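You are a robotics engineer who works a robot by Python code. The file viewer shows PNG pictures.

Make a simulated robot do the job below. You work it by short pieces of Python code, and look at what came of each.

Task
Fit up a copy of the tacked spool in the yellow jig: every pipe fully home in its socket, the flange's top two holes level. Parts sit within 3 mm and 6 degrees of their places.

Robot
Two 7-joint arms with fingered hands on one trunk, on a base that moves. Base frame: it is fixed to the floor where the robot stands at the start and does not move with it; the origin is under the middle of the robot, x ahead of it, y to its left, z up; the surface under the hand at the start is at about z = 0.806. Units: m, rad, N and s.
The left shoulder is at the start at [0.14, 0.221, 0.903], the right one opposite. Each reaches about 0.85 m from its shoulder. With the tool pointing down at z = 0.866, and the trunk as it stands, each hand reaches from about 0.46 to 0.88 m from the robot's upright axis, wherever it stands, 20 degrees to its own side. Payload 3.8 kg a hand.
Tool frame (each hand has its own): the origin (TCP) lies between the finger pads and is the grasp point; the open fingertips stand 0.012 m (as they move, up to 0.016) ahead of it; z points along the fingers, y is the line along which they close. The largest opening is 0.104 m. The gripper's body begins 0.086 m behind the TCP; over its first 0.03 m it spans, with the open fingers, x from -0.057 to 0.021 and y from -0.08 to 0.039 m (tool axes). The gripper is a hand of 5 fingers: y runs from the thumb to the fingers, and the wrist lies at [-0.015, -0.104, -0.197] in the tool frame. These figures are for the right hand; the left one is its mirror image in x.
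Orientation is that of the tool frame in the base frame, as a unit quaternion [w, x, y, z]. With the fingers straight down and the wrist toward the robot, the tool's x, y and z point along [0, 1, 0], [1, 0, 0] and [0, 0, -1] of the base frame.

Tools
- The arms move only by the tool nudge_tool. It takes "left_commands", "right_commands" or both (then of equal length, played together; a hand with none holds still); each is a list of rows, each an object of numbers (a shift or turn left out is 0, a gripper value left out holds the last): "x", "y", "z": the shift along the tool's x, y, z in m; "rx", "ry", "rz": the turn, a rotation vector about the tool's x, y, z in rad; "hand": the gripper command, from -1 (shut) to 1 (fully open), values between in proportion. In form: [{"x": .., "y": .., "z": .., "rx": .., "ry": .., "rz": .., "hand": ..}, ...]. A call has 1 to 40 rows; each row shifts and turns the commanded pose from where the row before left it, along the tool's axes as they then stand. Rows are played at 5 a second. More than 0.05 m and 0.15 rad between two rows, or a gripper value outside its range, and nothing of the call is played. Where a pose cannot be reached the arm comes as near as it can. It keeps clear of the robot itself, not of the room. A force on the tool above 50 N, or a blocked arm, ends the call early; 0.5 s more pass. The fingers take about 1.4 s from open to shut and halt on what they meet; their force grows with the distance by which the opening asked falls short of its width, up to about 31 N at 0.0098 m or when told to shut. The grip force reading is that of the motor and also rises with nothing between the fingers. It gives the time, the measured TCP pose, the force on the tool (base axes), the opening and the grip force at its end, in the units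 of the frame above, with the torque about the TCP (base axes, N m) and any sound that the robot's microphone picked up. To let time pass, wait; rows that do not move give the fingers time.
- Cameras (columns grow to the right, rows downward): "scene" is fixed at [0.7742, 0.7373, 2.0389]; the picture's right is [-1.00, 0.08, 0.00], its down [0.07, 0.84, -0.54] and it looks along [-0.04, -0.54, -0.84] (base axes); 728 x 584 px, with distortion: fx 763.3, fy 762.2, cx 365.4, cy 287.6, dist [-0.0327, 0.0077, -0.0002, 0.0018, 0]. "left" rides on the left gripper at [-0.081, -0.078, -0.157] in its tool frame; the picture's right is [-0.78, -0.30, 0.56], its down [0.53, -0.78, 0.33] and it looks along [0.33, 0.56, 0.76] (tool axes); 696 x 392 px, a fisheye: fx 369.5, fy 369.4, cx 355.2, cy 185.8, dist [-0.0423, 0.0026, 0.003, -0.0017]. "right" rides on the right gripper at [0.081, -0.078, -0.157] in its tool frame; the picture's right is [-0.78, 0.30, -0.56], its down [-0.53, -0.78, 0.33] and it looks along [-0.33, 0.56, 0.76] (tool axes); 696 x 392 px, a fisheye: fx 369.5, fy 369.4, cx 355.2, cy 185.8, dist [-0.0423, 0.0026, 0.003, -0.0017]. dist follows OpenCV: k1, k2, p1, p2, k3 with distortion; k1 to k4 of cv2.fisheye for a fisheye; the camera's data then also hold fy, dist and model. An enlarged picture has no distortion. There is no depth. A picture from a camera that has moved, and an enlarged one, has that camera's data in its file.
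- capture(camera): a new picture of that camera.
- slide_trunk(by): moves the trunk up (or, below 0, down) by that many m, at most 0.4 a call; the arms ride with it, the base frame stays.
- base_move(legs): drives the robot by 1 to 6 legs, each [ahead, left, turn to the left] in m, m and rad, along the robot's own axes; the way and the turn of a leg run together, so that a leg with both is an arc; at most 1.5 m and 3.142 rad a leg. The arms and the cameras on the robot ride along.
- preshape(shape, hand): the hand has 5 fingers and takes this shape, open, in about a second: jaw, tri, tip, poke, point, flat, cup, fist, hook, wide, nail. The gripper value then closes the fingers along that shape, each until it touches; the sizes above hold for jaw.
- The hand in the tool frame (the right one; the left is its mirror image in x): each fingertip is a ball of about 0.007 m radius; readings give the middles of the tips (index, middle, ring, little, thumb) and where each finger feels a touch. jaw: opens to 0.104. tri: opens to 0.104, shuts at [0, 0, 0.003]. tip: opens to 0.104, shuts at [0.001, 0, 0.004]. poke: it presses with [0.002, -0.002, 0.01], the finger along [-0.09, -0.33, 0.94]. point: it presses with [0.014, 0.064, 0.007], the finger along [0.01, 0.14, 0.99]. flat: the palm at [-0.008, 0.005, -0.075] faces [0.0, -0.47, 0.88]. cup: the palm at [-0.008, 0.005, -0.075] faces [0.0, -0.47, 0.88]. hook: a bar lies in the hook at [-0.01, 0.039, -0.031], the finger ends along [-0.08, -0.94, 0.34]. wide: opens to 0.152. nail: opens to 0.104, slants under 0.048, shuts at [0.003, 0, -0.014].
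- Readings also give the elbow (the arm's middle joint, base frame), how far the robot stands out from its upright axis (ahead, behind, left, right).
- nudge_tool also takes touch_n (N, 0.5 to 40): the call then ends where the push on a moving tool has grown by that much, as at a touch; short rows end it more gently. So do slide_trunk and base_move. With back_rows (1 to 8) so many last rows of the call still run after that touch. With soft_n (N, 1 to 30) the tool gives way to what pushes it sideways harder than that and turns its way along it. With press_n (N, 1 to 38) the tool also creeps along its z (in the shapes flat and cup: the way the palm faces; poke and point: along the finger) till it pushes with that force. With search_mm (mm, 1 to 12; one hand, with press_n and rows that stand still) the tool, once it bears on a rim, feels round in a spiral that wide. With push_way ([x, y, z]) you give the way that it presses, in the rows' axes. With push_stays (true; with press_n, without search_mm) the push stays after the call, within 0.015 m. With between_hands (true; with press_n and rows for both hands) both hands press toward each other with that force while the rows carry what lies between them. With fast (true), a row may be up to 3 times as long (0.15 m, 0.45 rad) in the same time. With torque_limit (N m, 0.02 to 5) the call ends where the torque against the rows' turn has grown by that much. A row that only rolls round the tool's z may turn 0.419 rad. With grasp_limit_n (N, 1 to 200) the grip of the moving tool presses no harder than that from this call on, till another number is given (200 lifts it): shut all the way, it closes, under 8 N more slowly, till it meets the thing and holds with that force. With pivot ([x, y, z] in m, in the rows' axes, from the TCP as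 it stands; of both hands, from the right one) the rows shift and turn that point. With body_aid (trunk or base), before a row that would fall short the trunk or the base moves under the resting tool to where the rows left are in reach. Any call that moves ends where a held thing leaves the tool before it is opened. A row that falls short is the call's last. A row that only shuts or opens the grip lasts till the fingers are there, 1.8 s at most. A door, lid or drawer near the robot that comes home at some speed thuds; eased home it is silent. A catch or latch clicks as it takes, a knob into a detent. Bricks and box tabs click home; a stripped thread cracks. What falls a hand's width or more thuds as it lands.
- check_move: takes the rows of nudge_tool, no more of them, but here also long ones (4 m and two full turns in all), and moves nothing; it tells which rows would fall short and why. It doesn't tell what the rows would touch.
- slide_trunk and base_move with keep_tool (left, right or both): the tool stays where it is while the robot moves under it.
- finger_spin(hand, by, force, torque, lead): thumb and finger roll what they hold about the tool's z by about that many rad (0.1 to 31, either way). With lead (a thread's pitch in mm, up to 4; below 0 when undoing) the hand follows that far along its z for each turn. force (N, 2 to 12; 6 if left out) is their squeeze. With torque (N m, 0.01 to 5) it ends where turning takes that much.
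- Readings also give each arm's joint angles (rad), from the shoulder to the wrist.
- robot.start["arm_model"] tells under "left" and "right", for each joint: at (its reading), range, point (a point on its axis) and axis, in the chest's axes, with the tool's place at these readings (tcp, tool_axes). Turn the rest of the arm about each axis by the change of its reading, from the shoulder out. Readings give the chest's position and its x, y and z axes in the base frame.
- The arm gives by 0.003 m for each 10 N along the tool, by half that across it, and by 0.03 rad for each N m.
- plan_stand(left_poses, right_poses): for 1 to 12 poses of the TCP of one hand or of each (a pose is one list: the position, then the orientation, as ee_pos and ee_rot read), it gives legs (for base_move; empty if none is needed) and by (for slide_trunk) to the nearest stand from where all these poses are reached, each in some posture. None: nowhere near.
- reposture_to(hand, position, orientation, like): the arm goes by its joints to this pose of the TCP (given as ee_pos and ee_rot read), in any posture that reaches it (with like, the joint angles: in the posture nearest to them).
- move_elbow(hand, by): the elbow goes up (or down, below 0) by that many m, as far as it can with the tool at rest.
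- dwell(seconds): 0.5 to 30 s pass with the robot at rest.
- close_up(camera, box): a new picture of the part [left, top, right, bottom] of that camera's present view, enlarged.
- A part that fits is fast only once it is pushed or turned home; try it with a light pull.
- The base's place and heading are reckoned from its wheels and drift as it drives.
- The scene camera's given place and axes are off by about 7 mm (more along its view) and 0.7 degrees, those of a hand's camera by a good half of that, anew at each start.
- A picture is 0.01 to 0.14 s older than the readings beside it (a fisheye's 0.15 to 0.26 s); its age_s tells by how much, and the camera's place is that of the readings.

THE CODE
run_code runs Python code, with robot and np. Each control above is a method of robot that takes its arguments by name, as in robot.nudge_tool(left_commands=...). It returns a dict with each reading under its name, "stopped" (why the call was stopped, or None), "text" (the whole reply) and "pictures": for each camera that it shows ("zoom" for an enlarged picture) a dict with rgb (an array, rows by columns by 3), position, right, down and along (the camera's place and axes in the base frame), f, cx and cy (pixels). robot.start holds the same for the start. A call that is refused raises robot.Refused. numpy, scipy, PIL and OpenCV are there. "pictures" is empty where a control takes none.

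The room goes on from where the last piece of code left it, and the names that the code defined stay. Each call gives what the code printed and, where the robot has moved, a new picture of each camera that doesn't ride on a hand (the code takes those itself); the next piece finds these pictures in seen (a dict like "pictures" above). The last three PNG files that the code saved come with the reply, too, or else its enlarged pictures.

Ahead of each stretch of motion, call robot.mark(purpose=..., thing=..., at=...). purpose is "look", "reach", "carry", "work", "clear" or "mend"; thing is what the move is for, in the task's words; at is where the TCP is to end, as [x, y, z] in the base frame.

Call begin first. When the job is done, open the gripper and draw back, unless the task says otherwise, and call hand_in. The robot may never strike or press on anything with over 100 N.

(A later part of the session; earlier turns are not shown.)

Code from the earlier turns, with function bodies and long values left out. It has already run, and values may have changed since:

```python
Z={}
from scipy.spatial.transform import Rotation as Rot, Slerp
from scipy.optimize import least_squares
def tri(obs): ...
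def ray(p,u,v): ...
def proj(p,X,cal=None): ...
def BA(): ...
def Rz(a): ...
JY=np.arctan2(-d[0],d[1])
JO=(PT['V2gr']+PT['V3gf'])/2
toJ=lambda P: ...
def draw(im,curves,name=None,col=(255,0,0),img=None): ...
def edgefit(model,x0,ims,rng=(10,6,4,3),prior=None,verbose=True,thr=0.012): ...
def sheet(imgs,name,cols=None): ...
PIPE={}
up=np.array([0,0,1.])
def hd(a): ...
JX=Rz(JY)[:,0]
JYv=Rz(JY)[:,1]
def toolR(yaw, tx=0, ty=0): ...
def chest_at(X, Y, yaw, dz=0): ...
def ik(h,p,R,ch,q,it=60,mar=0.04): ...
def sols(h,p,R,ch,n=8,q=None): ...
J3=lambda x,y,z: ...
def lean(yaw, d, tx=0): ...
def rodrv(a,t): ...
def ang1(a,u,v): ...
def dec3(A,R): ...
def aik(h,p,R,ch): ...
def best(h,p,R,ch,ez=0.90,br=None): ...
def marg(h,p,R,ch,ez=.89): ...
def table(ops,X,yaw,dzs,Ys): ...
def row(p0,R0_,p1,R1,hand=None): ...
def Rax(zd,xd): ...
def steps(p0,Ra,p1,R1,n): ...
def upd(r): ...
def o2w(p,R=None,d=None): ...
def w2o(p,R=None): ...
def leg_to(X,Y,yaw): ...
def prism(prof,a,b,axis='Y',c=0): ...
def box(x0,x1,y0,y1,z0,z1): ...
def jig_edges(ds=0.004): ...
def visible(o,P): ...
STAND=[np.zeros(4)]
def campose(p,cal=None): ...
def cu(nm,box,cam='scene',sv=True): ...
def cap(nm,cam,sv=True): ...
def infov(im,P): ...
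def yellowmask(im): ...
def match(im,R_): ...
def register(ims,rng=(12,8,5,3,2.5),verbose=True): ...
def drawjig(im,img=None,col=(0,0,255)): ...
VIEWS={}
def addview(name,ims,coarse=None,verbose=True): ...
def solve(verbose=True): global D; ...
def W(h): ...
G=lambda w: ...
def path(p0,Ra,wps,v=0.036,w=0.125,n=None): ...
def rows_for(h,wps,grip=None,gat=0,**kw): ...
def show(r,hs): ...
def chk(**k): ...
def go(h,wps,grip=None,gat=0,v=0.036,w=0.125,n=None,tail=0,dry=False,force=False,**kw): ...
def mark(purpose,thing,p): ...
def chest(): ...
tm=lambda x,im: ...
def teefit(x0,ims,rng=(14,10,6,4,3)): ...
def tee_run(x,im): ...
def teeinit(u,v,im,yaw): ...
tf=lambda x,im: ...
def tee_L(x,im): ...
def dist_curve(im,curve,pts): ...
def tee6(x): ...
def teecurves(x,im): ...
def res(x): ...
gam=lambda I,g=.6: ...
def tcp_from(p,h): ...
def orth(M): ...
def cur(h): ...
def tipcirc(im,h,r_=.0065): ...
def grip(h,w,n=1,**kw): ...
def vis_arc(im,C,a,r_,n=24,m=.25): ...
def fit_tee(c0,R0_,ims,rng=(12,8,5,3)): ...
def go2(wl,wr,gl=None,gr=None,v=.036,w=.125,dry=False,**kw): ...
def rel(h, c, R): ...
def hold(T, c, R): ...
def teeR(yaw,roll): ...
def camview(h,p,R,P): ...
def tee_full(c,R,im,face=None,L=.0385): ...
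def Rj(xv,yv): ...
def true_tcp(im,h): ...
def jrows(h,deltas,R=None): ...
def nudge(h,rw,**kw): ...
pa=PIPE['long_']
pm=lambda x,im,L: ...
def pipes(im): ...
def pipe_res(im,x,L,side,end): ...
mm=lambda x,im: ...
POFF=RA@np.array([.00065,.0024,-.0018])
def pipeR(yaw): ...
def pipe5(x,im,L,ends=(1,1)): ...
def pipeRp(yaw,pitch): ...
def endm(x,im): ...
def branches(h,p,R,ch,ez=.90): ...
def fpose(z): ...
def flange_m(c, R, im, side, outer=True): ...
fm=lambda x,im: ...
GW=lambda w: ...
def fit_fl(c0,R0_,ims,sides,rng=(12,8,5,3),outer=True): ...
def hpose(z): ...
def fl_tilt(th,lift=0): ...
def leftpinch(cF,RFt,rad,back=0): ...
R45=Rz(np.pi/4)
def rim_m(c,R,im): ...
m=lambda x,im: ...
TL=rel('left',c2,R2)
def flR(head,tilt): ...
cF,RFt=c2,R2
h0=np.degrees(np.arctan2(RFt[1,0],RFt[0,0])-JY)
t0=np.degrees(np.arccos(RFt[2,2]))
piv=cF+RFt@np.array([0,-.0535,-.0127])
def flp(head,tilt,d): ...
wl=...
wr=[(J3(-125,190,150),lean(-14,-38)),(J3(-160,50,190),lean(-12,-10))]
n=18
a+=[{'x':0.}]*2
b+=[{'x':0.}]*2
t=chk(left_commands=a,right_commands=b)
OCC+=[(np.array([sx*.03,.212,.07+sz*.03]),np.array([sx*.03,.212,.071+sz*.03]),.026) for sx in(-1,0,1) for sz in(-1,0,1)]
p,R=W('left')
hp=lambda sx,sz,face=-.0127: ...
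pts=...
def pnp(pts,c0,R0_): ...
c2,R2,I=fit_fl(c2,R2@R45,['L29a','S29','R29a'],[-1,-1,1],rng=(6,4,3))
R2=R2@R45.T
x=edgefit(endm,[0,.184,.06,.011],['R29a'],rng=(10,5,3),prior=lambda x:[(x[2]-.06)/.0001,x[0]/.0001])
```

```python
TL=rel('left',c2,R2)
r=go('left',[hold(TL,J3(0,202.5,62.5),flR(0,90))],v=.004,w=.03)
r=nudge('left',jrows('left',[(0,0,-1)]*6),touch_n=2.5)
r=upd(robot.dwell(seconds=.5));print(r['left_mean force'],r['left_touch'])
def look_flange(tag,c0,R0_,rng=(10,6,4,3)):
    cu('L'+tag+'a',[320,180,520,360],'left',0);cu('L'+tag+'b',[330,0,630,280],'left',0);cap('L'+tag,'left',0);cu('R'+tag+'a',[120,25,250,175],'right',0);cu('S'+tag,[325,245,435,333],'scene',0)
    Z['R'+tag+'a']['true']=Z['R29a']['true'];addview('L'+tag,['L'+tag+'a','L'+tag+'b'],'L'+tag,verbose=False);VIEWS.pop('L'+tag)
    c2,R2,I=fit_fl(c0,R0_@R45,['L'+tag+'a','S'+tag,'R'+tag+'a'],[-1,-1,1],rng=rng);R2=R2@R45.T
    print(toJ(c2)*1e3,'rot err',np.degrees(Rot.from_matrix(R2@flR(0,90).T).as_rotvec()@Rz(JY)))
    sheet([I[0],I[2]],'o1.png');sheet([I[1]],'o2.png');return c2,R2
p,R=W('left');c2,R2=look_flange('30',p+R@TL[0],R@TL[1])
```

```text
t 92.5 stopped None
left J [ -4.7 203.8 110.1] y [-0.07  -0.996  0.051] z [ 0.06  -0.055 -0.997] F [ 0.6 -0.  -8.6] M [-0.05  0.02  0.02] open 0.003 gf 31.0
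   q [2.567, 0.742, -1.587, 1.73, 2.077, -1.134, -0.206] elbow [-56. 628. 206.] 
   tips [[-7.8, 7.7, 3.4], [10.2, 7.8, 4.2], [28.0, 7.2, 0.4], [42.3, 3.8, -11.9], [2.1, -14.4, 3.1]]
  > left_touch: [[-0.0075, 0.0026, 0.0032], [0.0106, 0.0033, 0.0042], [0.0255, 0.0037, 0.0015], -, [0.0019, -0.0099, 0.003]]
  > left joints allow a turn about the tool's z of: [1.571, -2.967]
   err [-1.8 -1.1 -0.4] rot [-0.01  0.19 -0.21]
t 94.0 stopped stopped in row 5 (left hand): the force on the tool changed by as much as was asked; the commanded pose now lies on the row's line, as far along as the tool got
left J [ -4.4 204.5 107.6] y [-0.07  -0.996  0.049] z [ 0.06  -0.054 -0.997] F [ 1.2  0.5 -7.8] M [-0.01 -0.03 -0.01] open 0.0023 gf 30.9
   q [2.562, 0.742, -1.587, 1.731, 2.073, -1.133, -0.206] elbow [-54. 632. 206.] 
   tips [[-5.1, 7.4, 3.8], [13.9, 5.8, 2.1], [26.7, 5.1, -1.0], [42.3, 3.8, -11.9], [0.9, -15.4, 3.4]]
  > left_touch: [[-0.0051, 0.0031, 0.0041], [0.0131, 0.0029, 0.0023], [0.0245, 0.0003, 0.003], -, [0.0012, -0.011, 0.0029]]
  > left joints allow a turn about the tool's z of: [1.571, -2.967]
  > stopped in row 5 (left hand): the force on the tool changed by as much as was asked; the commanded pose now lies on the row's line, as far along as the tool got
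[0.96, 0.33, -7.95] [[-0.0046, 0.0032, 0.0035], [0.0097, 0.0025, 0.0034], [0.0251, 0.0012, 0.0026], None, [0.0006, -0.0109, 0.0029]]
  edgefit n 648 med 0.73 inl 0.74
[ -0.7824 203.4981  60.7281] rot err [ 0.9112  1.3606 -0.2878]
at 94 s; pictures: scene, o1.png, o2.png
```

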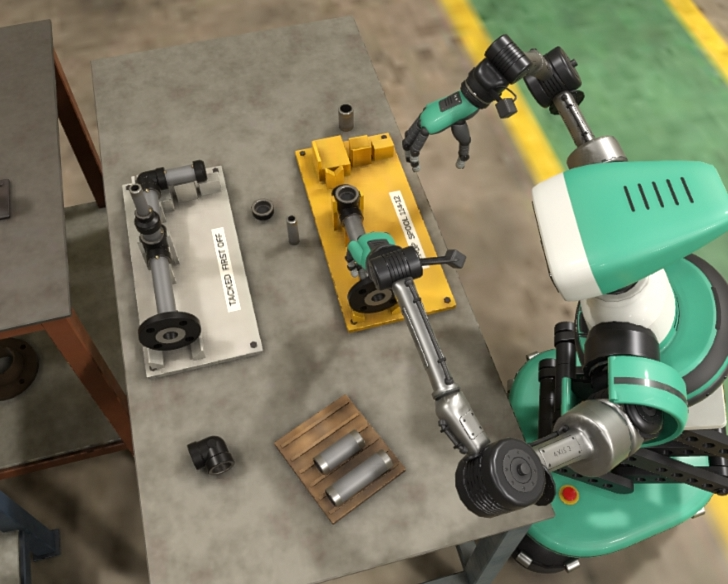

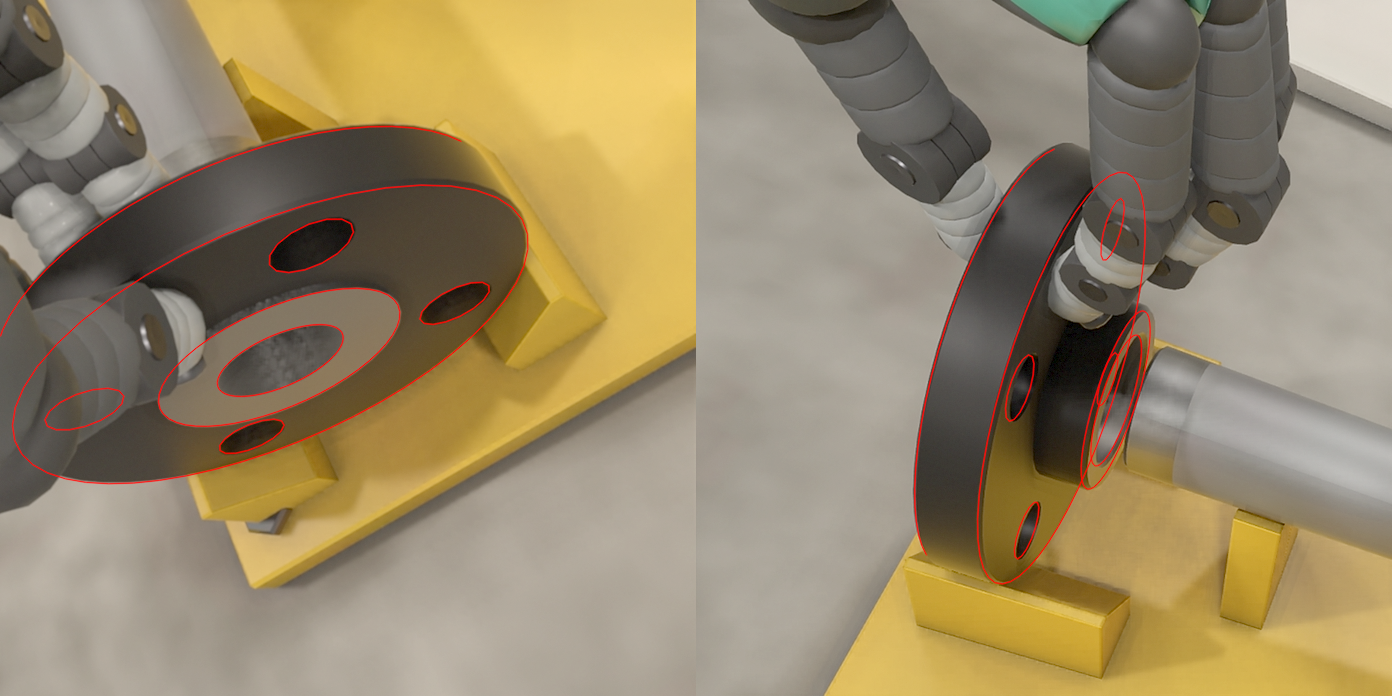

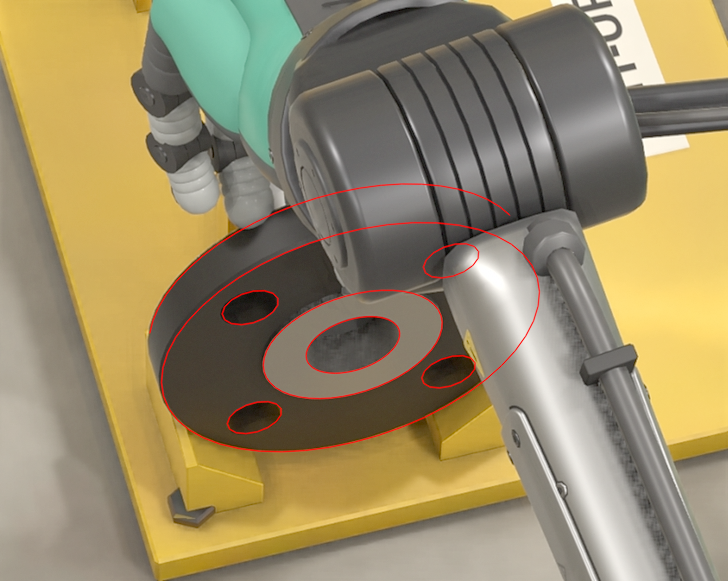

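```python
TL=rel('left',c2,R2)
p0,Ra=W('left');p1,R1=hold(TL,J3(0,200,60.2),flR(0,89.3))
mark('work','flange',hold(TL,J3(0,184,60.2),flR(0,90))[0])
rw=[row(p0,Ra,p1,R1)]+jrows('left',[(0,-2.5,0)]*8+[(0,0,0)]*2,R=R1)
r=nudge('left',rw,touch_n=6)
p,R=W('left');c2,R2=look_flange('31',p+R@TL[0],R@TL[1],rng=(16,10,6,4,3))
```

```text
t 96.8 stopped None
left J [ -4.6 184.7 108.3] y [-0.061 -0.996  0.069] z [ 0.092 -0.074 -0.993] F [ 1.2  5.8 -8. ] M [ 0.12 -0.02  0.02] open 0.003 gf 31.2
   q [2.557, 0.695, -1.585, 1.719, 2.023, -1.091, -0.171] elbow [-54. 615. 209.] 
   tips [[-5.1, 7.4, 3.8], [10.4, 7.6, 3.9], [27.1, 4.8, 0.0], [42.3, 3.8, -11.9], [-0.1, -16.1, 3.3]]
  > left_mean force: [0.0, 5.66, -8.51]
  > left_touch: [[-0.005, 0.0027, 0.0032], [0.0104, 0.0021, 0.0027], [0.0261, 0.0009, 0.0021], -, [0.0011, -0.011, 0.003]]
  > right_mean force: [-0.16, -0.52, -0.05]
  > left joints allow a turn about the tool's z of: [1.571, -2.967]
  edgefit n 639 med 0.97 inl 0.67
[  0.1952 184.6835  59.5046] rot err [ 3.2619 -0.5432  0.3885]
at 97 s; pictures: scene, o1.png, o2.png
```

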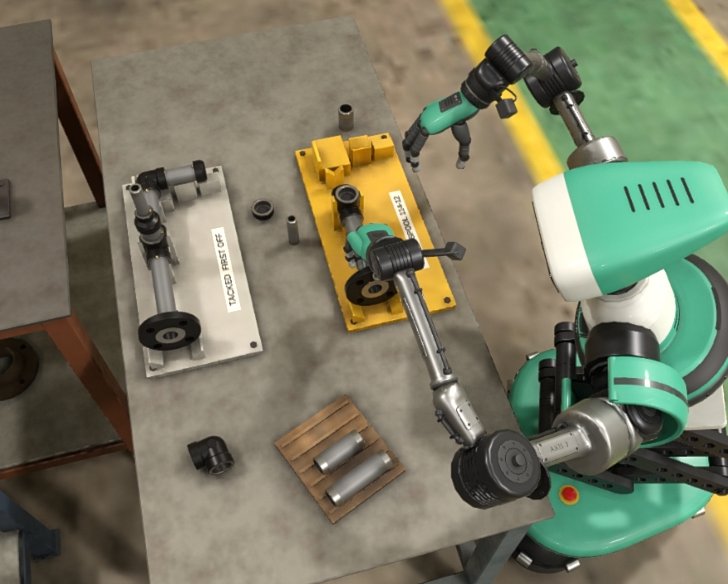

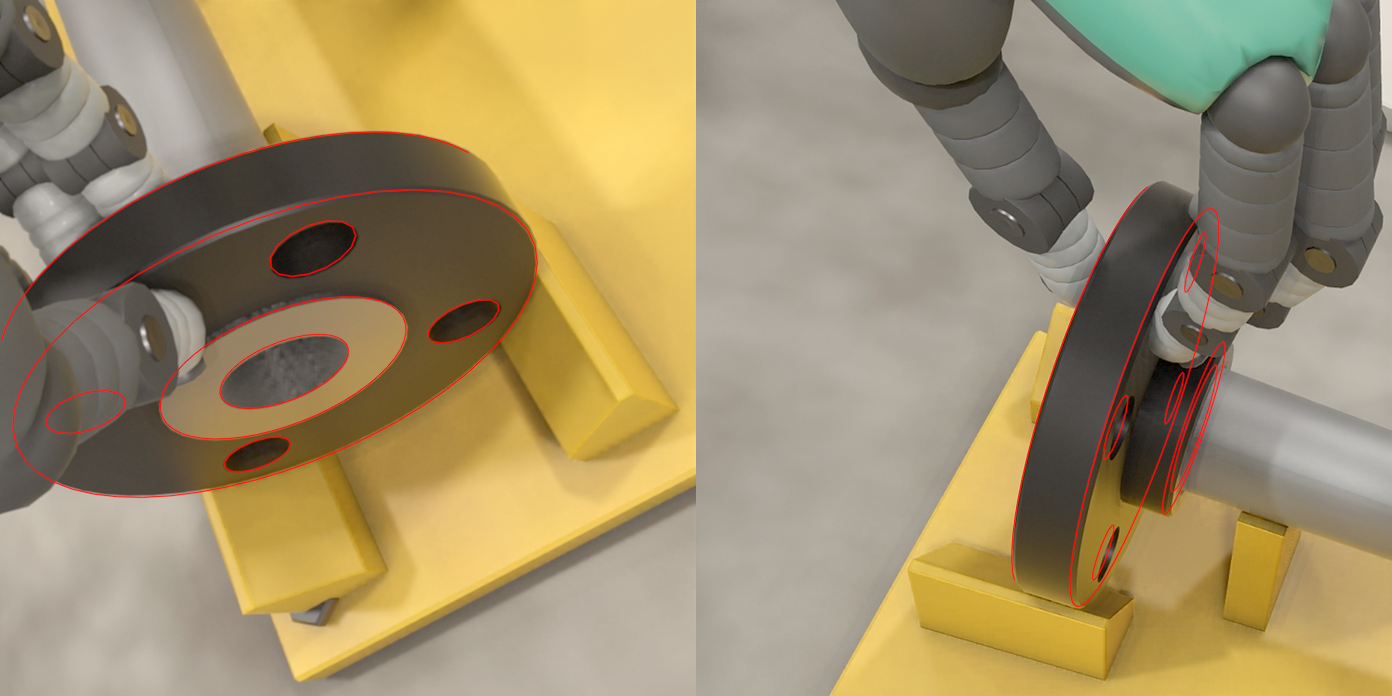

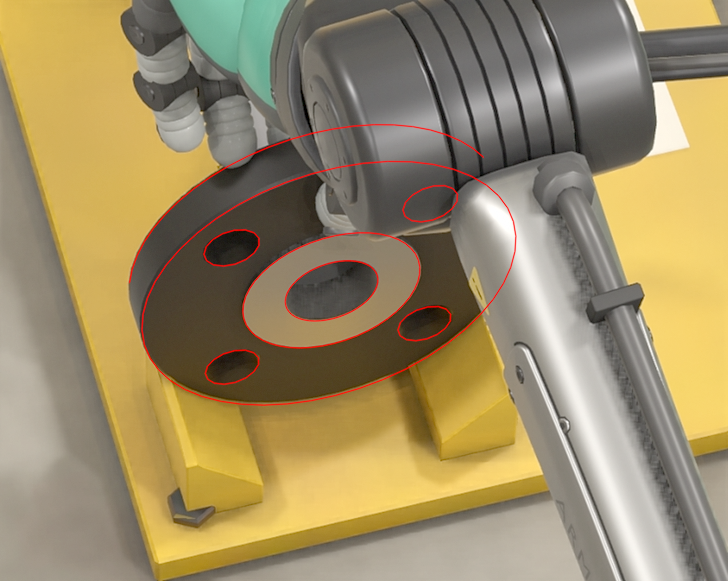

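```python
p0,Ra=W('left');Q=Rot.from_rotvec(JX*np.radians(-5)).as_matrix();pv=J3(0,184,75)
p1=pv+Q@(p0-pv)-JYv*.0018;R1=Q@Ra
rw=steps(p0,Ra,p1,R1,4)+[{'x':0.}]*3
r=nudge('left',rw)
c2,R2=look_flange('32',J3(0,184,59.5),flR(0,91))
```

```text
t 98.3 stopped None
left J [ -4.3 186.4 109.1] y [-0.064 -0.986  0.154] z [ 0.089 -0.16  -0.983] F [ 1.2  5.9 -7.4] M [ 0.12 -0.01  0.02] open 0.003 gf 31.8
   q [2.525, 0.759, -1.564, 1.78, 2.011, -1.012, -0.175] elbow [-52. 632. 196.] 
   tips [[-5.1, 7.4, 3.8], [10.4, 7.6, 3.9], [27.1, 4.8, 0.0], [42.3, 3.8, -11.9], [-0.1, -16.1, 3.3]]
  > left_mean force: [-0.02, 5.91, -7.14]
  > left_touch: [[-0.0057, 0.0024, 0.0028], [0.0096, 0.0025, 0.0027], [0.0254, 0.0008, 0.0018], -, [0.001, -0.011, 0.0042]]
  > right_mean force: [0.2, -0.03, 0.07]
  > left joints allow a turn about the tool's z of: [1.92, -3.491]
  edgefit n 615 med 0.99 inl 0.67
[  0.0876 184.0675  59.2493] rot err [ 1.0039 -0.5049  0.1505]
at 98 s; pictures: scene, o1.png, o2.png
```

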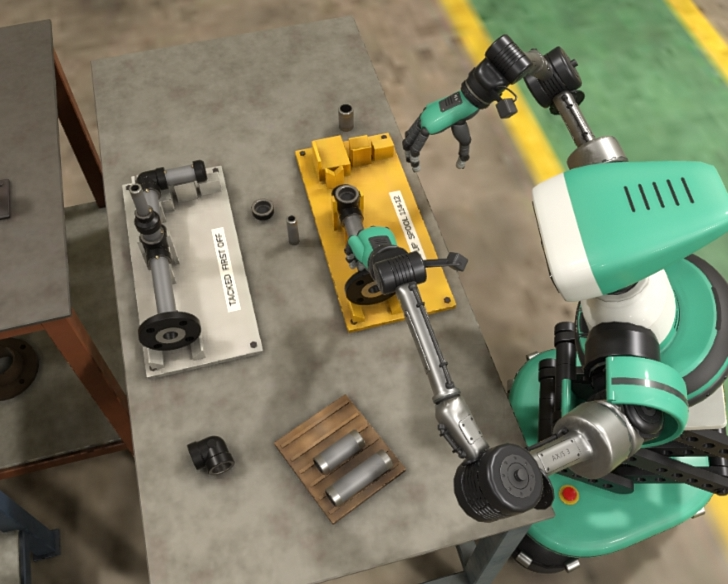

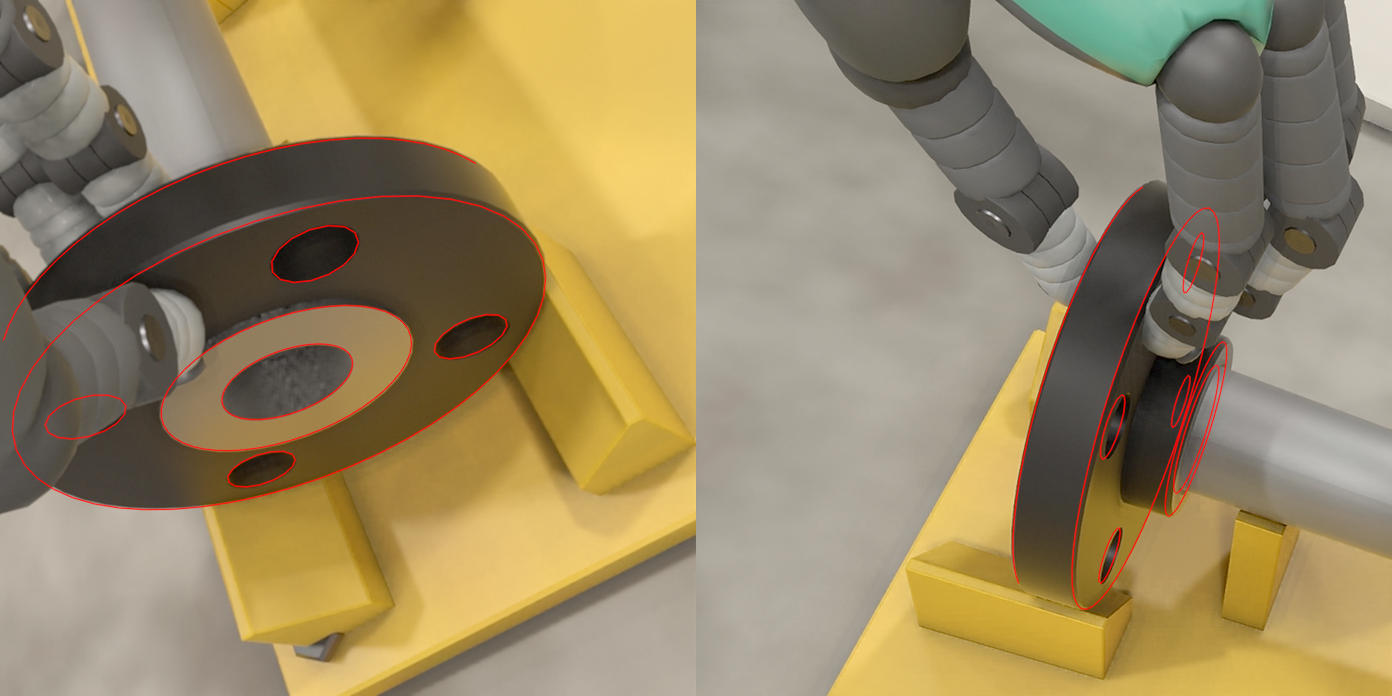

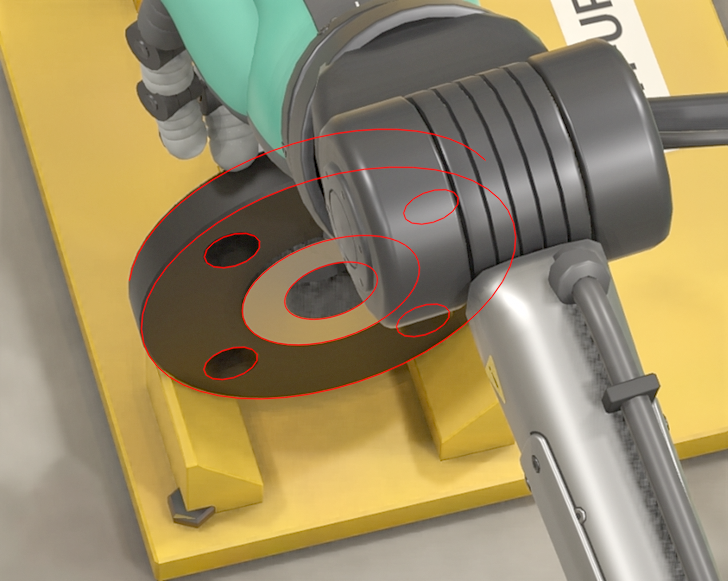

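```python
mark('clear','flange',J3(0,190,160))
r=nudge('left',jrows('left',[(0,1.2,-1.5),(0,0,0)])+[{'hand':G(.040)}])
pb=PIPE['mid_'];ba=hd(pb[3]);RB=toolR(np.degrees(pb[3]-JY)-90)
pB=pb[:3]+POFF-ba*.012+up*.0035+RB[:,1]*.0007
p0,Ra=W('left')
mark('reach','middle pipe',pB)
r=go('left',[(p0+up*.035,Ra),(J3(50,350,140),toolR(-78)),(pB+up*.05,RB)],grip=.044,gat=4,tail=1)
cu('L33a',[315,150,555,392],'left',0);cu('R33a',[120,25,250,175],'right',0);cu('S33',[325,245,435,333],'scene',0);Z['R33a']['true']=Z['R29a']['true']
c2,R2,I=fit_fl(J3(0,184,59.5),flR(0,90)@R45,['S33','R33a'],[-1,1],rng=(8,5,3));R2=R2@R45.T
print(toJ(c2)*1e3,'rot err',np.degrees(Rot.from_matrix(R2@flR(0,90).T).as_rotvec()@Rz(JY)))
mm=lambda x,im:pm([*(pb[:3]+x[:3]),pa[3]],im,.115)+pm([*(PIPE['short_'][:3]+x[:3]),pa[3]],im,.085)
x=edgefit(mm,POFF,['L33a'],rng=(8,5,4,3));print(RB.T@x*1e3,RB.T@POFF*1e3)
sheet(I,'o1.png');sheet([gam(draw('L33a',mm(x,'L33a')),.8)],'o2.png')
```

```text
t 100.2 stopped None
left J [ -5.7 185.8 106.5] y [-0.063 -0.985  0.163] z [ 0.085 -0.168 -0.982] F [ 0.4 -0.1 -0.7] M [-0.01  0.01  0.01] open 0.0404 gf 0.1
   q [2.517, 0.766, -1.564, 1.789, 2.007, -1.0, -0.175] elbow [-54. 637. 194.] 
   tips [[-6.3, 26.7, 4.0], [11.0, 26.9, 4.1], [26.7, 26.9, -0.3], [43.6, 29.8, -11.6], [0.2, -28.4, 2.5]]
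  > left_mean force: [0.22, 1.34, -0.57]
  > right_mean force: [-0.08, 0.06, -0.21]
  > left joints allow a turn about the tool's z of: [1.92, -3.491]
t 103.4 stopped None
left J [107.3 509.9  70.8] y [ 0.373 -0.928  0.003] z [ 0.002 -0.002 -1.   ] F [ 0.5  0.7 -0.5] M [-0.   -0.02  0.01] open 0.0435 gf 0.1
   q [2.438, 1.47, -1.487, 1.777, 1.972, -1.426, -0.387] elbow [-153.  794.  124.] 
   tips [[-6.6, 29.0, 3.3], [12.0, 28.9, 3.8], [27.4, 28.5, -0.4], [43.6, 31.5, -11.7], [0.4, -30.4, 3.0]]
  > left joints allow a turn about the tool's z of: [1.222, -2.094]
   err [ 1.4 -0.4 -0.4] rot [-0.14 -0.1   0.02]
  edgefit n 443 med 0.74 inl 0.72
[  0.0361 183.5962  58.3723] rot err [ 0.5942  0.3015 -0.061 ]
  edgefit n 137 med 0.49 inl 0.87
[-0.6506  1.4793 -1.7913] [ 0.6497  2.4001 -1.8   ]
at 103 s; pictures: scene, o1.png, o2.png
```

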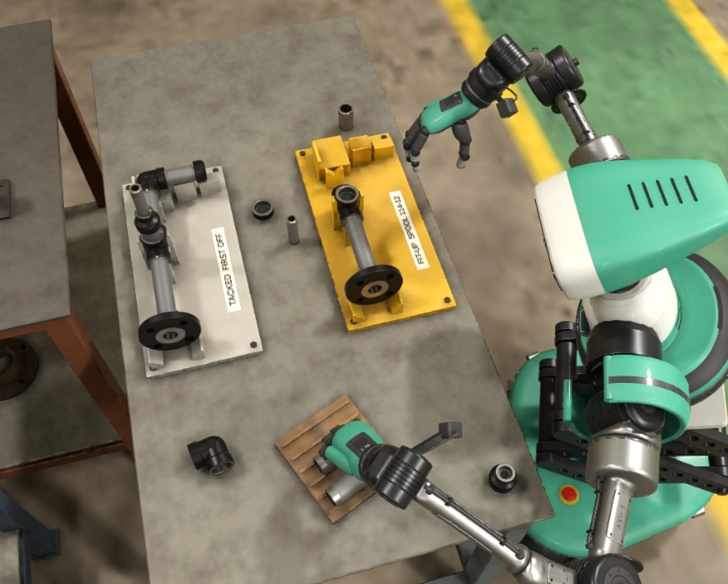

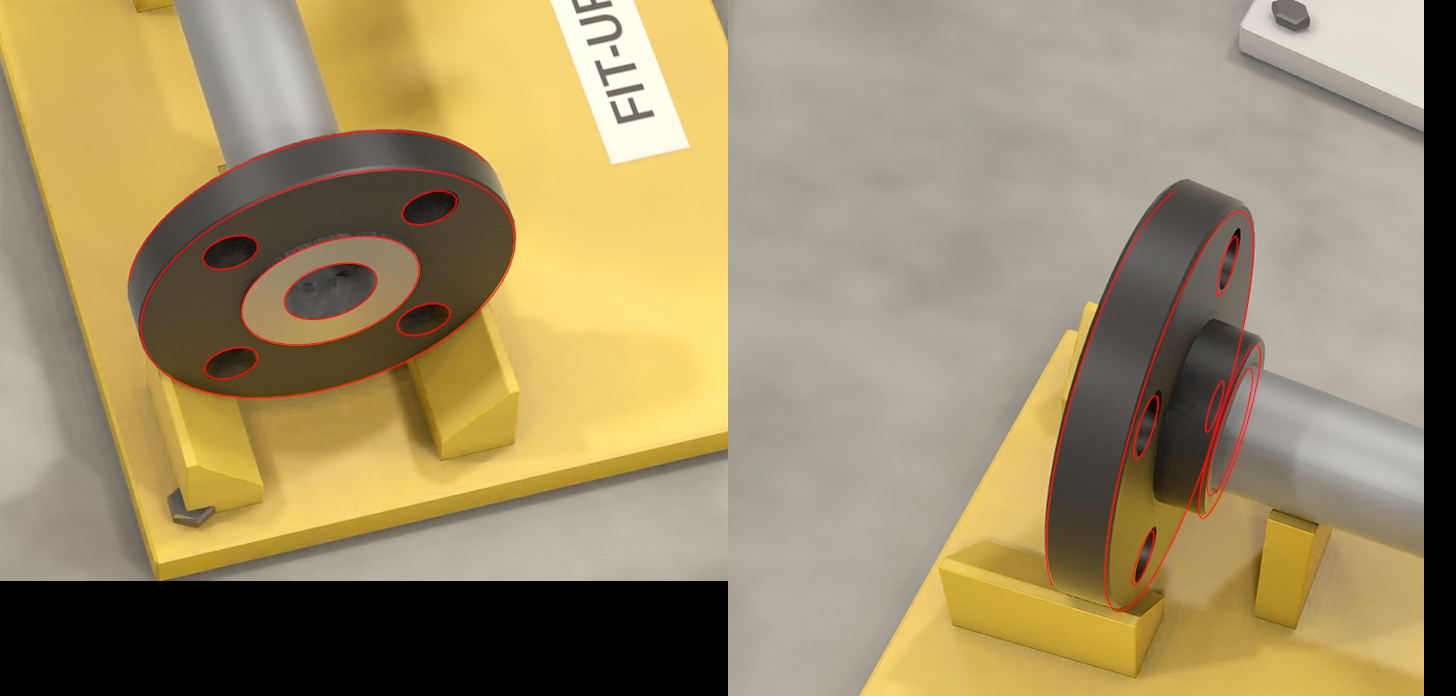

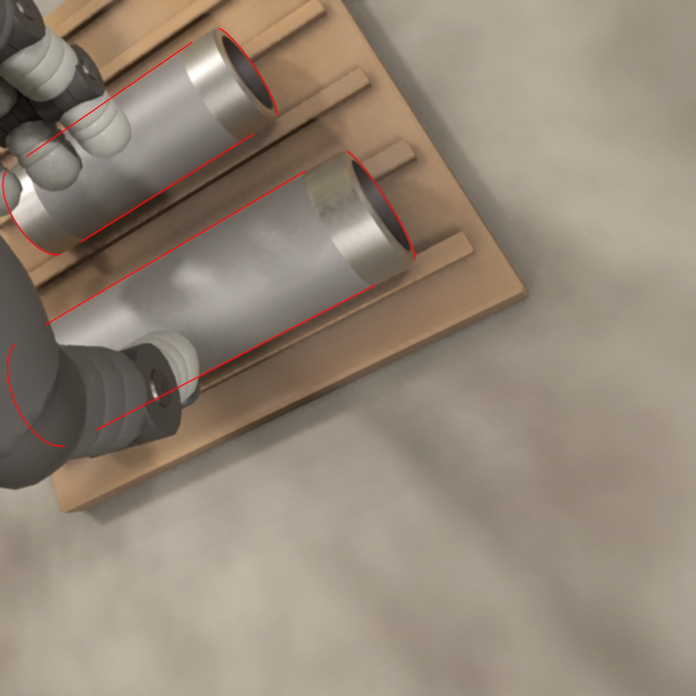

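```python
POFF=x.copy();pB=pb[:3]+POFF-ba*.012+up*.0030-RB[:,1]*.0005
r=go('left',[(pB,RB)],v=.015,tail=1)
if 'left_touch' not in r['text'] and not r['stopped']:
    r=nudge('left',[{'hand':-1.}])
# where the curled fingers hang in the tip shape (from the tee pictures)
def tcp_im(im,h): return o2w(*tcp_from(Z[im],h),STAND[Z[im]['st']])
p,R=tcp_im('L5a','left')
for nm,obs in dict(midDIP=[('L5a',150,225),('R5b',266,235)],idxDIP=[('L5a',235,8),('R5b',436,229)],midPIP=[('L5a',103,52),('R5b',333,188)],thumbIP=[('L5a',421,620),('R5b',211,379)]).items():
    X,e=tri(obs);print(nm,(R.T@(X-p)*1e3).round(1),e)
o,d=ray('R5b',386,147);ot=R.T@(o-p);dt=R.T@d;print('idxPIP',((ot+dt*(-.015-ot[0])/dt[0])*1e3).round(1))
```

```text
t 105.0 stopped None
left J [102.4 514.3  25.4] y [ 0.376 -0.927  0.019] z [ 0.015 -0.014 -1.   ] F [-1.9  4.4  6.9] M [-0.31 -0.18  0.03] open 0.043 gf 0.0
   q [2.353, 1.559, -1.515, 1.869, 1.953, -1.306, -0.429] elbow [-169.  810.  104.] 
   tips [[-6.6, 29.0, 3.3], [10.9, 26.0, 3.4], [27.4, 28.5, -0.4], [43.6, 31.5, -11.7], [0.4, -30.4, 3.0]]
  > left_touch: [-, [0.0112, 0.0456, -0.0019], -, -, -]
  > left joints allow a turn about the tool's z of: [1.92, -3.316]
   err [-1.5  2.5  4.7] rot [-0.8  -0.88  0.16]
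midDIP [  2.4   4.  -32.7] [np.float64(0.2), np.float64(0.2)]
idxDIP [ -8.9  43.1 -13. ] [np.float64(2.5), np.float64(2.5)]
midPIP [  2.6  32.2 -32. ] [np.float64(0.5), np.float64(0.5)]
thumbIP [ -8.2 -47.2 -19. ] [np.float64(0.1), np.float64(0.1)]
idxPIP [-15.   44.2 -39.5]
at 105 s; pictures: scene
```

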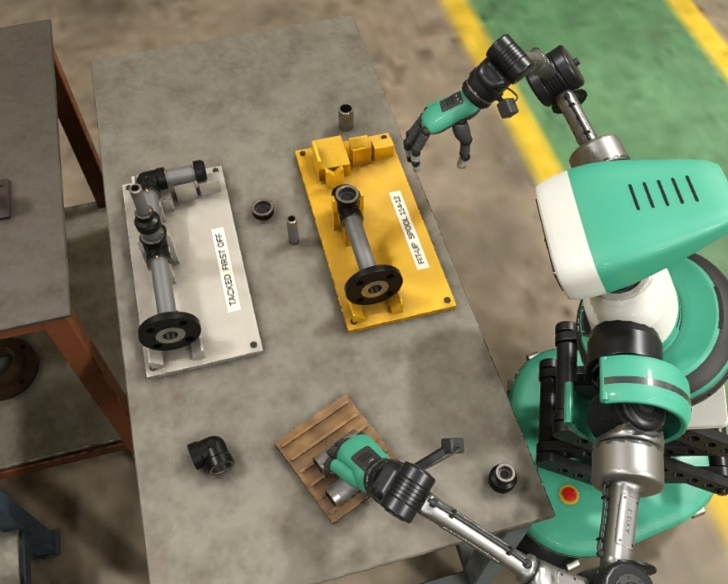

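```python
r=nudge('left',[{'hand':G(.033)},{'x':0.},{'x':0.}])
print('above target',(W('left')[0]-pB)@RB*1e3)
```

```text
t 106.5 stopped None
left J [103.  510.7  23.1] y [ 0.37  -0.929  0.009] z [ 0.009 -0.006 -1.   ] F [ 0.2 -0.   4.5] M [-0.13 -0.11 -0.01] open 0.0326 gf 1.0
   q [2.351, 1.553, -1.517, 1.868, 1.951, -1.311, -0.428] elbow [-167.  806.  104.] 
   tips [[-6.1, 25.0, 4.7], [10.9, 21.8, 3.1], [27.5, 21.7, -0.3], [42.4, 19.9, -11.7], [-0.5, -22.4, 3.5]]
  > left_mean force: [-0.74, 1.5, 4.94]
  > left_touch: [-, [0.0108, 0.0427, -0.0021], [0.0276, 0.0157, 0.0024], -, [0.0006, -0.0164, 0.0045]]
  > right_mean force: [-0.19, 0.08, 0.16]
  > left joints allow a turn about the tool's z of: [1.92, -3.316]
above target [-1.241   0.7363 -2.4034]
at 106 s; pictures: scene
```

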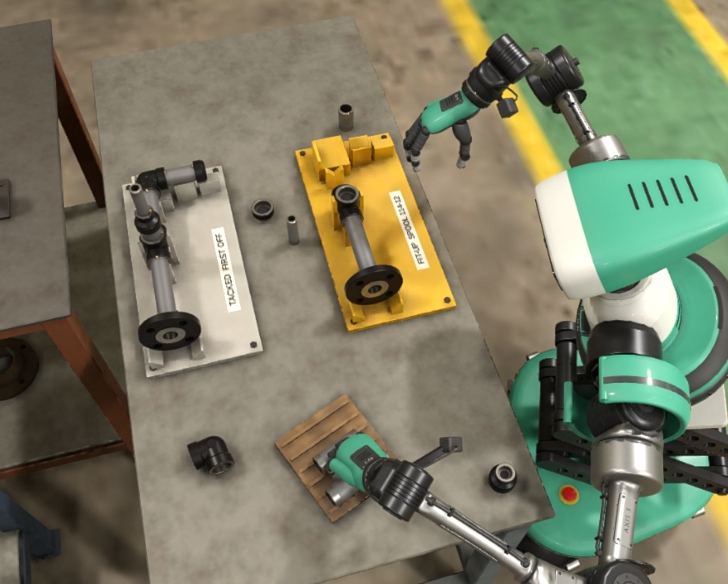

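```python
R1=RB@Rot.from_euler('x',-np.radians(6)).as_matrix();pv=np.array([0,0,.005]);p1=pB+RB@pv-R1@pv-up*.001
rw=steps(pB,RB,p1,R1,2)+[{'x':0.},{'x':0.},{'hand':-1.}]
r=nudge('left',rw)
cu('L34a',[315,130,555,372],'left',0);sheet([gam(draw('L34a',mm(POFF,'L34a')),.8)],'o2.png')
```

```text
t 107.5 stopped stopped in row 3 (left hand): the held thing left the tool; the commanded pose is now the measured one
left J [102.2 511.8  22.1] y [ 0.373 -0.924  0.081] z [ 0.029 -0.076 -0.997] F [-0.2 -0.4 -0.1] M [ 0.01 -0.   -0.01] open 0.0341 gf 0.1
   q [2.335, 1.6, -1.52, 1.887, 1.995, -1.244, -0.468] elbow [-182.  809.  103.] 
   tips [[-6.1, 25.0, 4.7], [10.8, 24.2, 3.1], [27.9, 25.2, -1.2], [42.6, 25.8, -12.0], [-0.1, -24.1, 2.7]]
  > left_touch: [-, [0.0109, 0.0439, -0.0007], -, -, -]
  > left joints allow a turn about the tool's z of: [2.443, -3.316]
  > stopped in row 3 (left hand): the held thing left the tool; the commanded pose is now the measured one
at 108 s; pictures: scene, o2.png
```

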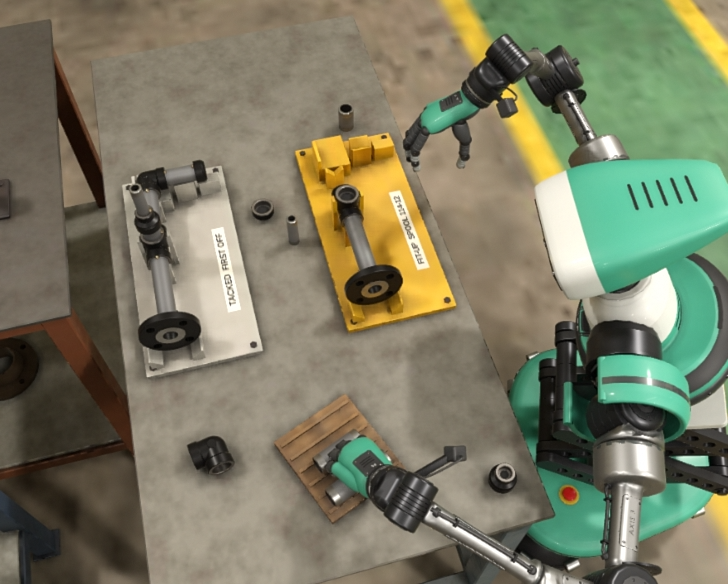

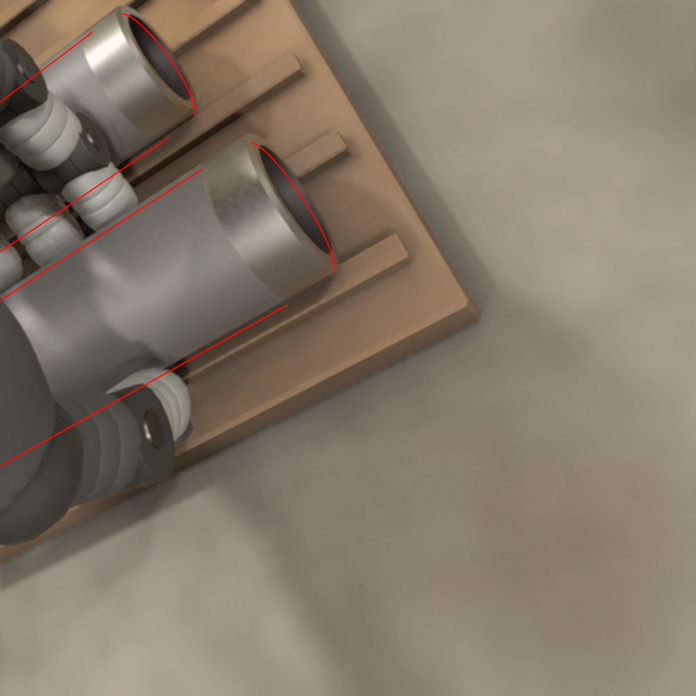

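```python
r=nudge('left',[dict(z=.0015,rx=-.04),{'hand':-1.},{'x':0.}])
```

```text
t 109.6 stopped None
left J [103.1 511.5  20.2] y [ 0.368 -0.923  0.113] z [ 0.043 -0.105 -0.994] F [-0.9  0.4  2.8] M [ 0.05 -0.01 -0.14] open 0.0252 gf 31.1
   q [2.327, 1.621, -1.525, 1.895, 2.016, -1.206, -0.496] elbow [-184.  815.  101.] 
   tips [[-5.2, 20.6, 3.2], [11.2, 21.1, 5.1], [27.3, 20.9, -0.1], [43.1, 18.4, -11.9], [-0.2, -20.4, 3.0]]
  > left_mean force: [-0.03, -0.48, 0.55]
  > left_touch: [[-0.0054, 0.0169, 0.0032], [0.0111, 0.0175, 0.0038], [0.0272, 0.0173, 0.0008], -, [-0.0002, -0.016, 0.0034]]
  > right_mean force: [0.4, 0.13, -0.13]
  > left joints allow a turn about the tool's z of: [2.443, -3.316]
at 110 s; pictures: scene
```

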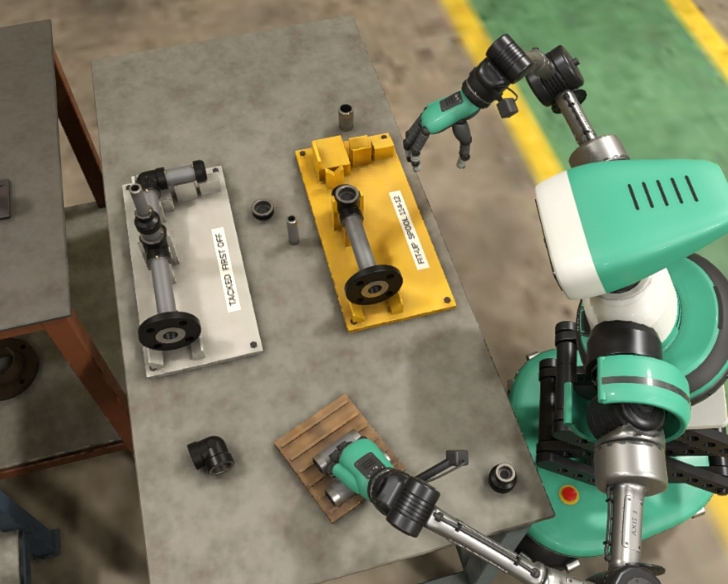

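```python
def mg(h,p,R,ch,flip=False,ez=.90):
    r,d=aik(h,p,R,ch)
    if r is None: return -1
    Q,M,E=r;Ej=(E-JO)@Rz(JY);M=M-10*((E[:,2]<ez)&(Ej[:,0]>-.26))
    mk=(np.sign(Q[:,5])==(-1 if (flip or h=='left') else 1))&(Q[:,2]<-.3)
    return max(-1,min(np.where(mk,M,-9).max(),(0.622-d)*15,(d-.24)*8))
O3=dict(Bpl=('left',J3(0,-110,64),toolR(0,6)),Bhi=('left',J3(0,-110,130),toolR(0,6)),Cpick=('left',J3(125,460,18),toolR(-68)),Cpl=('left',J3(-95,-165,64),toolR(-90)),
 Epl=('right',J3(-7,-176,65),toolR(129)),Ehi=('right',J3(-7,-176,120),toolR(129)),
 capPk=('left',J3(158,-83,0),lean(-60,-48)),capUp=('left',J3(140,-83,15),lean(-60,35)),capPl=('left',J3(-115,-165,64),lean(-90,-5)),
 capPkR=('right',J3(158,-83,0),lean(40,48)),capUpR=('right',J3(158,-70,15),lean(40,-35)),capPlR=('right',J3(-115,-165,64),lean(90,5)),
 red=('left',J3(-116,574,5),toolR(20)),redPl=('left',J3(0,0,165),toolR(-25)),nip=('right',J3(-68,-279,30),toolR(20)),nipPl=('right',J3(0,0,160),toolR(30)),sm=('right',J3(112,3,50),toolR(30)),top=('right',J3(0,0,245),toolR(30)),topL=('left',J3(0,0,245),toolR(-30)))
sts=[(-.53,y,a) for a in(-10,0,10) for y in(-.08,-.03,.02,.07,.12)]
print(' '*7,' '.join(f'{s[1]:.2f}/{s[2]:<3d}' for s in sts))
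for nm,(h,p,R) in O3.items(): print(f'{nm:7s}',' '.join(f'{mg(h,p,R,chest_at(*s),True):8.2f}' for s in sts))
for s in[(-.53,.3,35),(-.53,.3,45),(-.53,.36,35),(-.53,.36,42),(-.53,.42,30),(-.53,.42,36)]: print(s,[branches('right',J3(345,410,z),toolR(50.4),chest_at(*s))[:60] for z in(15,150)])
```

```text
-0.08/-10 -0.03/-10 0.02/-10 0.07/-10 0.12/-10 -0.08/0   -0.03/0   0.02/0   0.07/0   0.12/0   -0.08/10  -0.03/10  0.02/10  0.07/10  0.12/10 
Bpl         0.34     0.35     0.34     0.34     0.34     0.39     0.39     0.39     0.31     0.13     0.45     0.41     0.25     0.07    -0.13
Bhi         0.27     0.27     0.28     0.29     0.29     0.33     0.32     0.32     0.29     0.10     0.37     0.35     0.23     0.05    -0.17
Cpick      -1.00     0.10     0.35     0.40     0.47    -1.00    -1.00     0.38     0.50     0.54    -1.00    -1.00     0.04     0.38     0.56
Cpl         0.73     0.71     0.74     0.65     0.50     0.75     0.71     0.56     0.41     0.23     0.62     0.49     0.33     0.15    -0.05
Epl         0.32     0.28     0.25     0.19     0.14     0.34     0.31     0.26     0.19     0.11     0.34     0.27     0.20     0.08     0.00
Ehi         0.24     0.20     0.14     0.10     0.04     0.27     0.22     0.18     0.10     0.02     0.27     0.18     0.11     0.01    -0.09
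capPk       0.76     0.74     0.73     0.69     0.51     0.81     0.73     0.56     0.39     0.20     0.60     0.44     0.27     0.08    -0.14
capUp       0.62     0.68     0.70     0.56     0.29     0.45     0.33     0.15    -1.00    -1.00    -1.00    -1.00    -1.00    -1.00    -1.00
capPl       0.70     0.72     0.71     0.64     0.49     0.72     0.71     0.56     0.42     0.25     0.64     0.51     0.36     0.19    -0.00
capPkR      0.41     0.58     0.71     0.75     0.78     0.60     0.62     0.65     0.67     0.72     0.55     0.54     0.59     0.64     0.71
capUpR      0.36     0.44     0.46     0.42     0.31     0.85     0.79     0.75     0.71     0.64     0.80     0.79     0.70     0.71     0.64
capPlR      0.72     0.68     0.61     0.56     0.48     0.65     0.63     0.55     0.46     0.43     0.39     0.42     0.49     0.42     0.37
red         0.36     0.29     0.24     0.20     0.20     0.54     0.48     0.45     0.43     0.42     0.76     0.73     0.71     0.70     0.51
redPl       0.35     0.34     0.36     0.37     0.35     0.43     0.40     0.43     0.41     0.41     0.48     0.46     0.46     0.45     0.33
nip         0.47     0.51     0.62     0.68    -0.19     0.20     0.28     0.42     0.62     0.66    -1.00     0.13     0.32     0.44     0.42
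nipPl       0.45     0.50     0.48     0.51     0.49     0.45     0.45     0.45     0.45     0.46     0.42     0.38     0.40     0.37     0.38
sm          0.37     0.52     0.66     0.72     0.72     0.67     0.68     0.67     0.70     0.69     0.65     0.65     0.63     0.67     0.64
top         0.32     0.35     0.37     0.37     0.36     0.32     0.34     0.31     0.33     0.29     0.29     0.27     0.25     0.25     0.20
topL        0.24     0.25     0.27     0.27     0.30     0.31     0.33     0.31     0.34     0.31     0.35     0.37     0.37     0.35     0.23
(-0.53, 0.3, 35) ['d=0.60 | cur - | flip 0.77 [ 2.2  0.8 -1.4  0.7  1.6 -1.2 -0', 'far 0.641']
(-0.53, 0.3, 45) ['d=0.58 | cur - | flip 0.75 [ 2.2  1.1 -1.4  0.9  1.6 -1.2 -0', 'd=0.62 | cur - | flip 0.47 [ 2.5  0.7 -1.2  0.3  1.3 -1.5 -0']
(-0.53, 0.36, 35) ['d=0.59 | cur - | flip 0.74 [ 2.2  0.9 -1.3  0.8  1.6 -1.3 -0', 'far 0.632']
(-0.53, 0.36, 42) ['d=0.58 | cur - | flip 0.74 [ 2.2  1.2 -1.4  1.   1.7 -1.3 -0', 'd=0.62 | cur - | flip 0.45 [ 2.5  0.8 -1.3  0.3  1.5 -1.5 -0']
(-0.53, 0.42, 30) ['d=0.60 | cur - | flip 0.73 [ 2.2  0.9 -1.5  0.8  1.8 -1.3 -0', 'far 0.639']
(-0.53, 0.42, 36) ['d=0.59 | cur - | flip 0.73 [ 2.2  1.1 -1.4  0.9  1.7 -1.3 -0', 'far 0.628']
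at 110 s; pictures: none, as the robot has not moved
```

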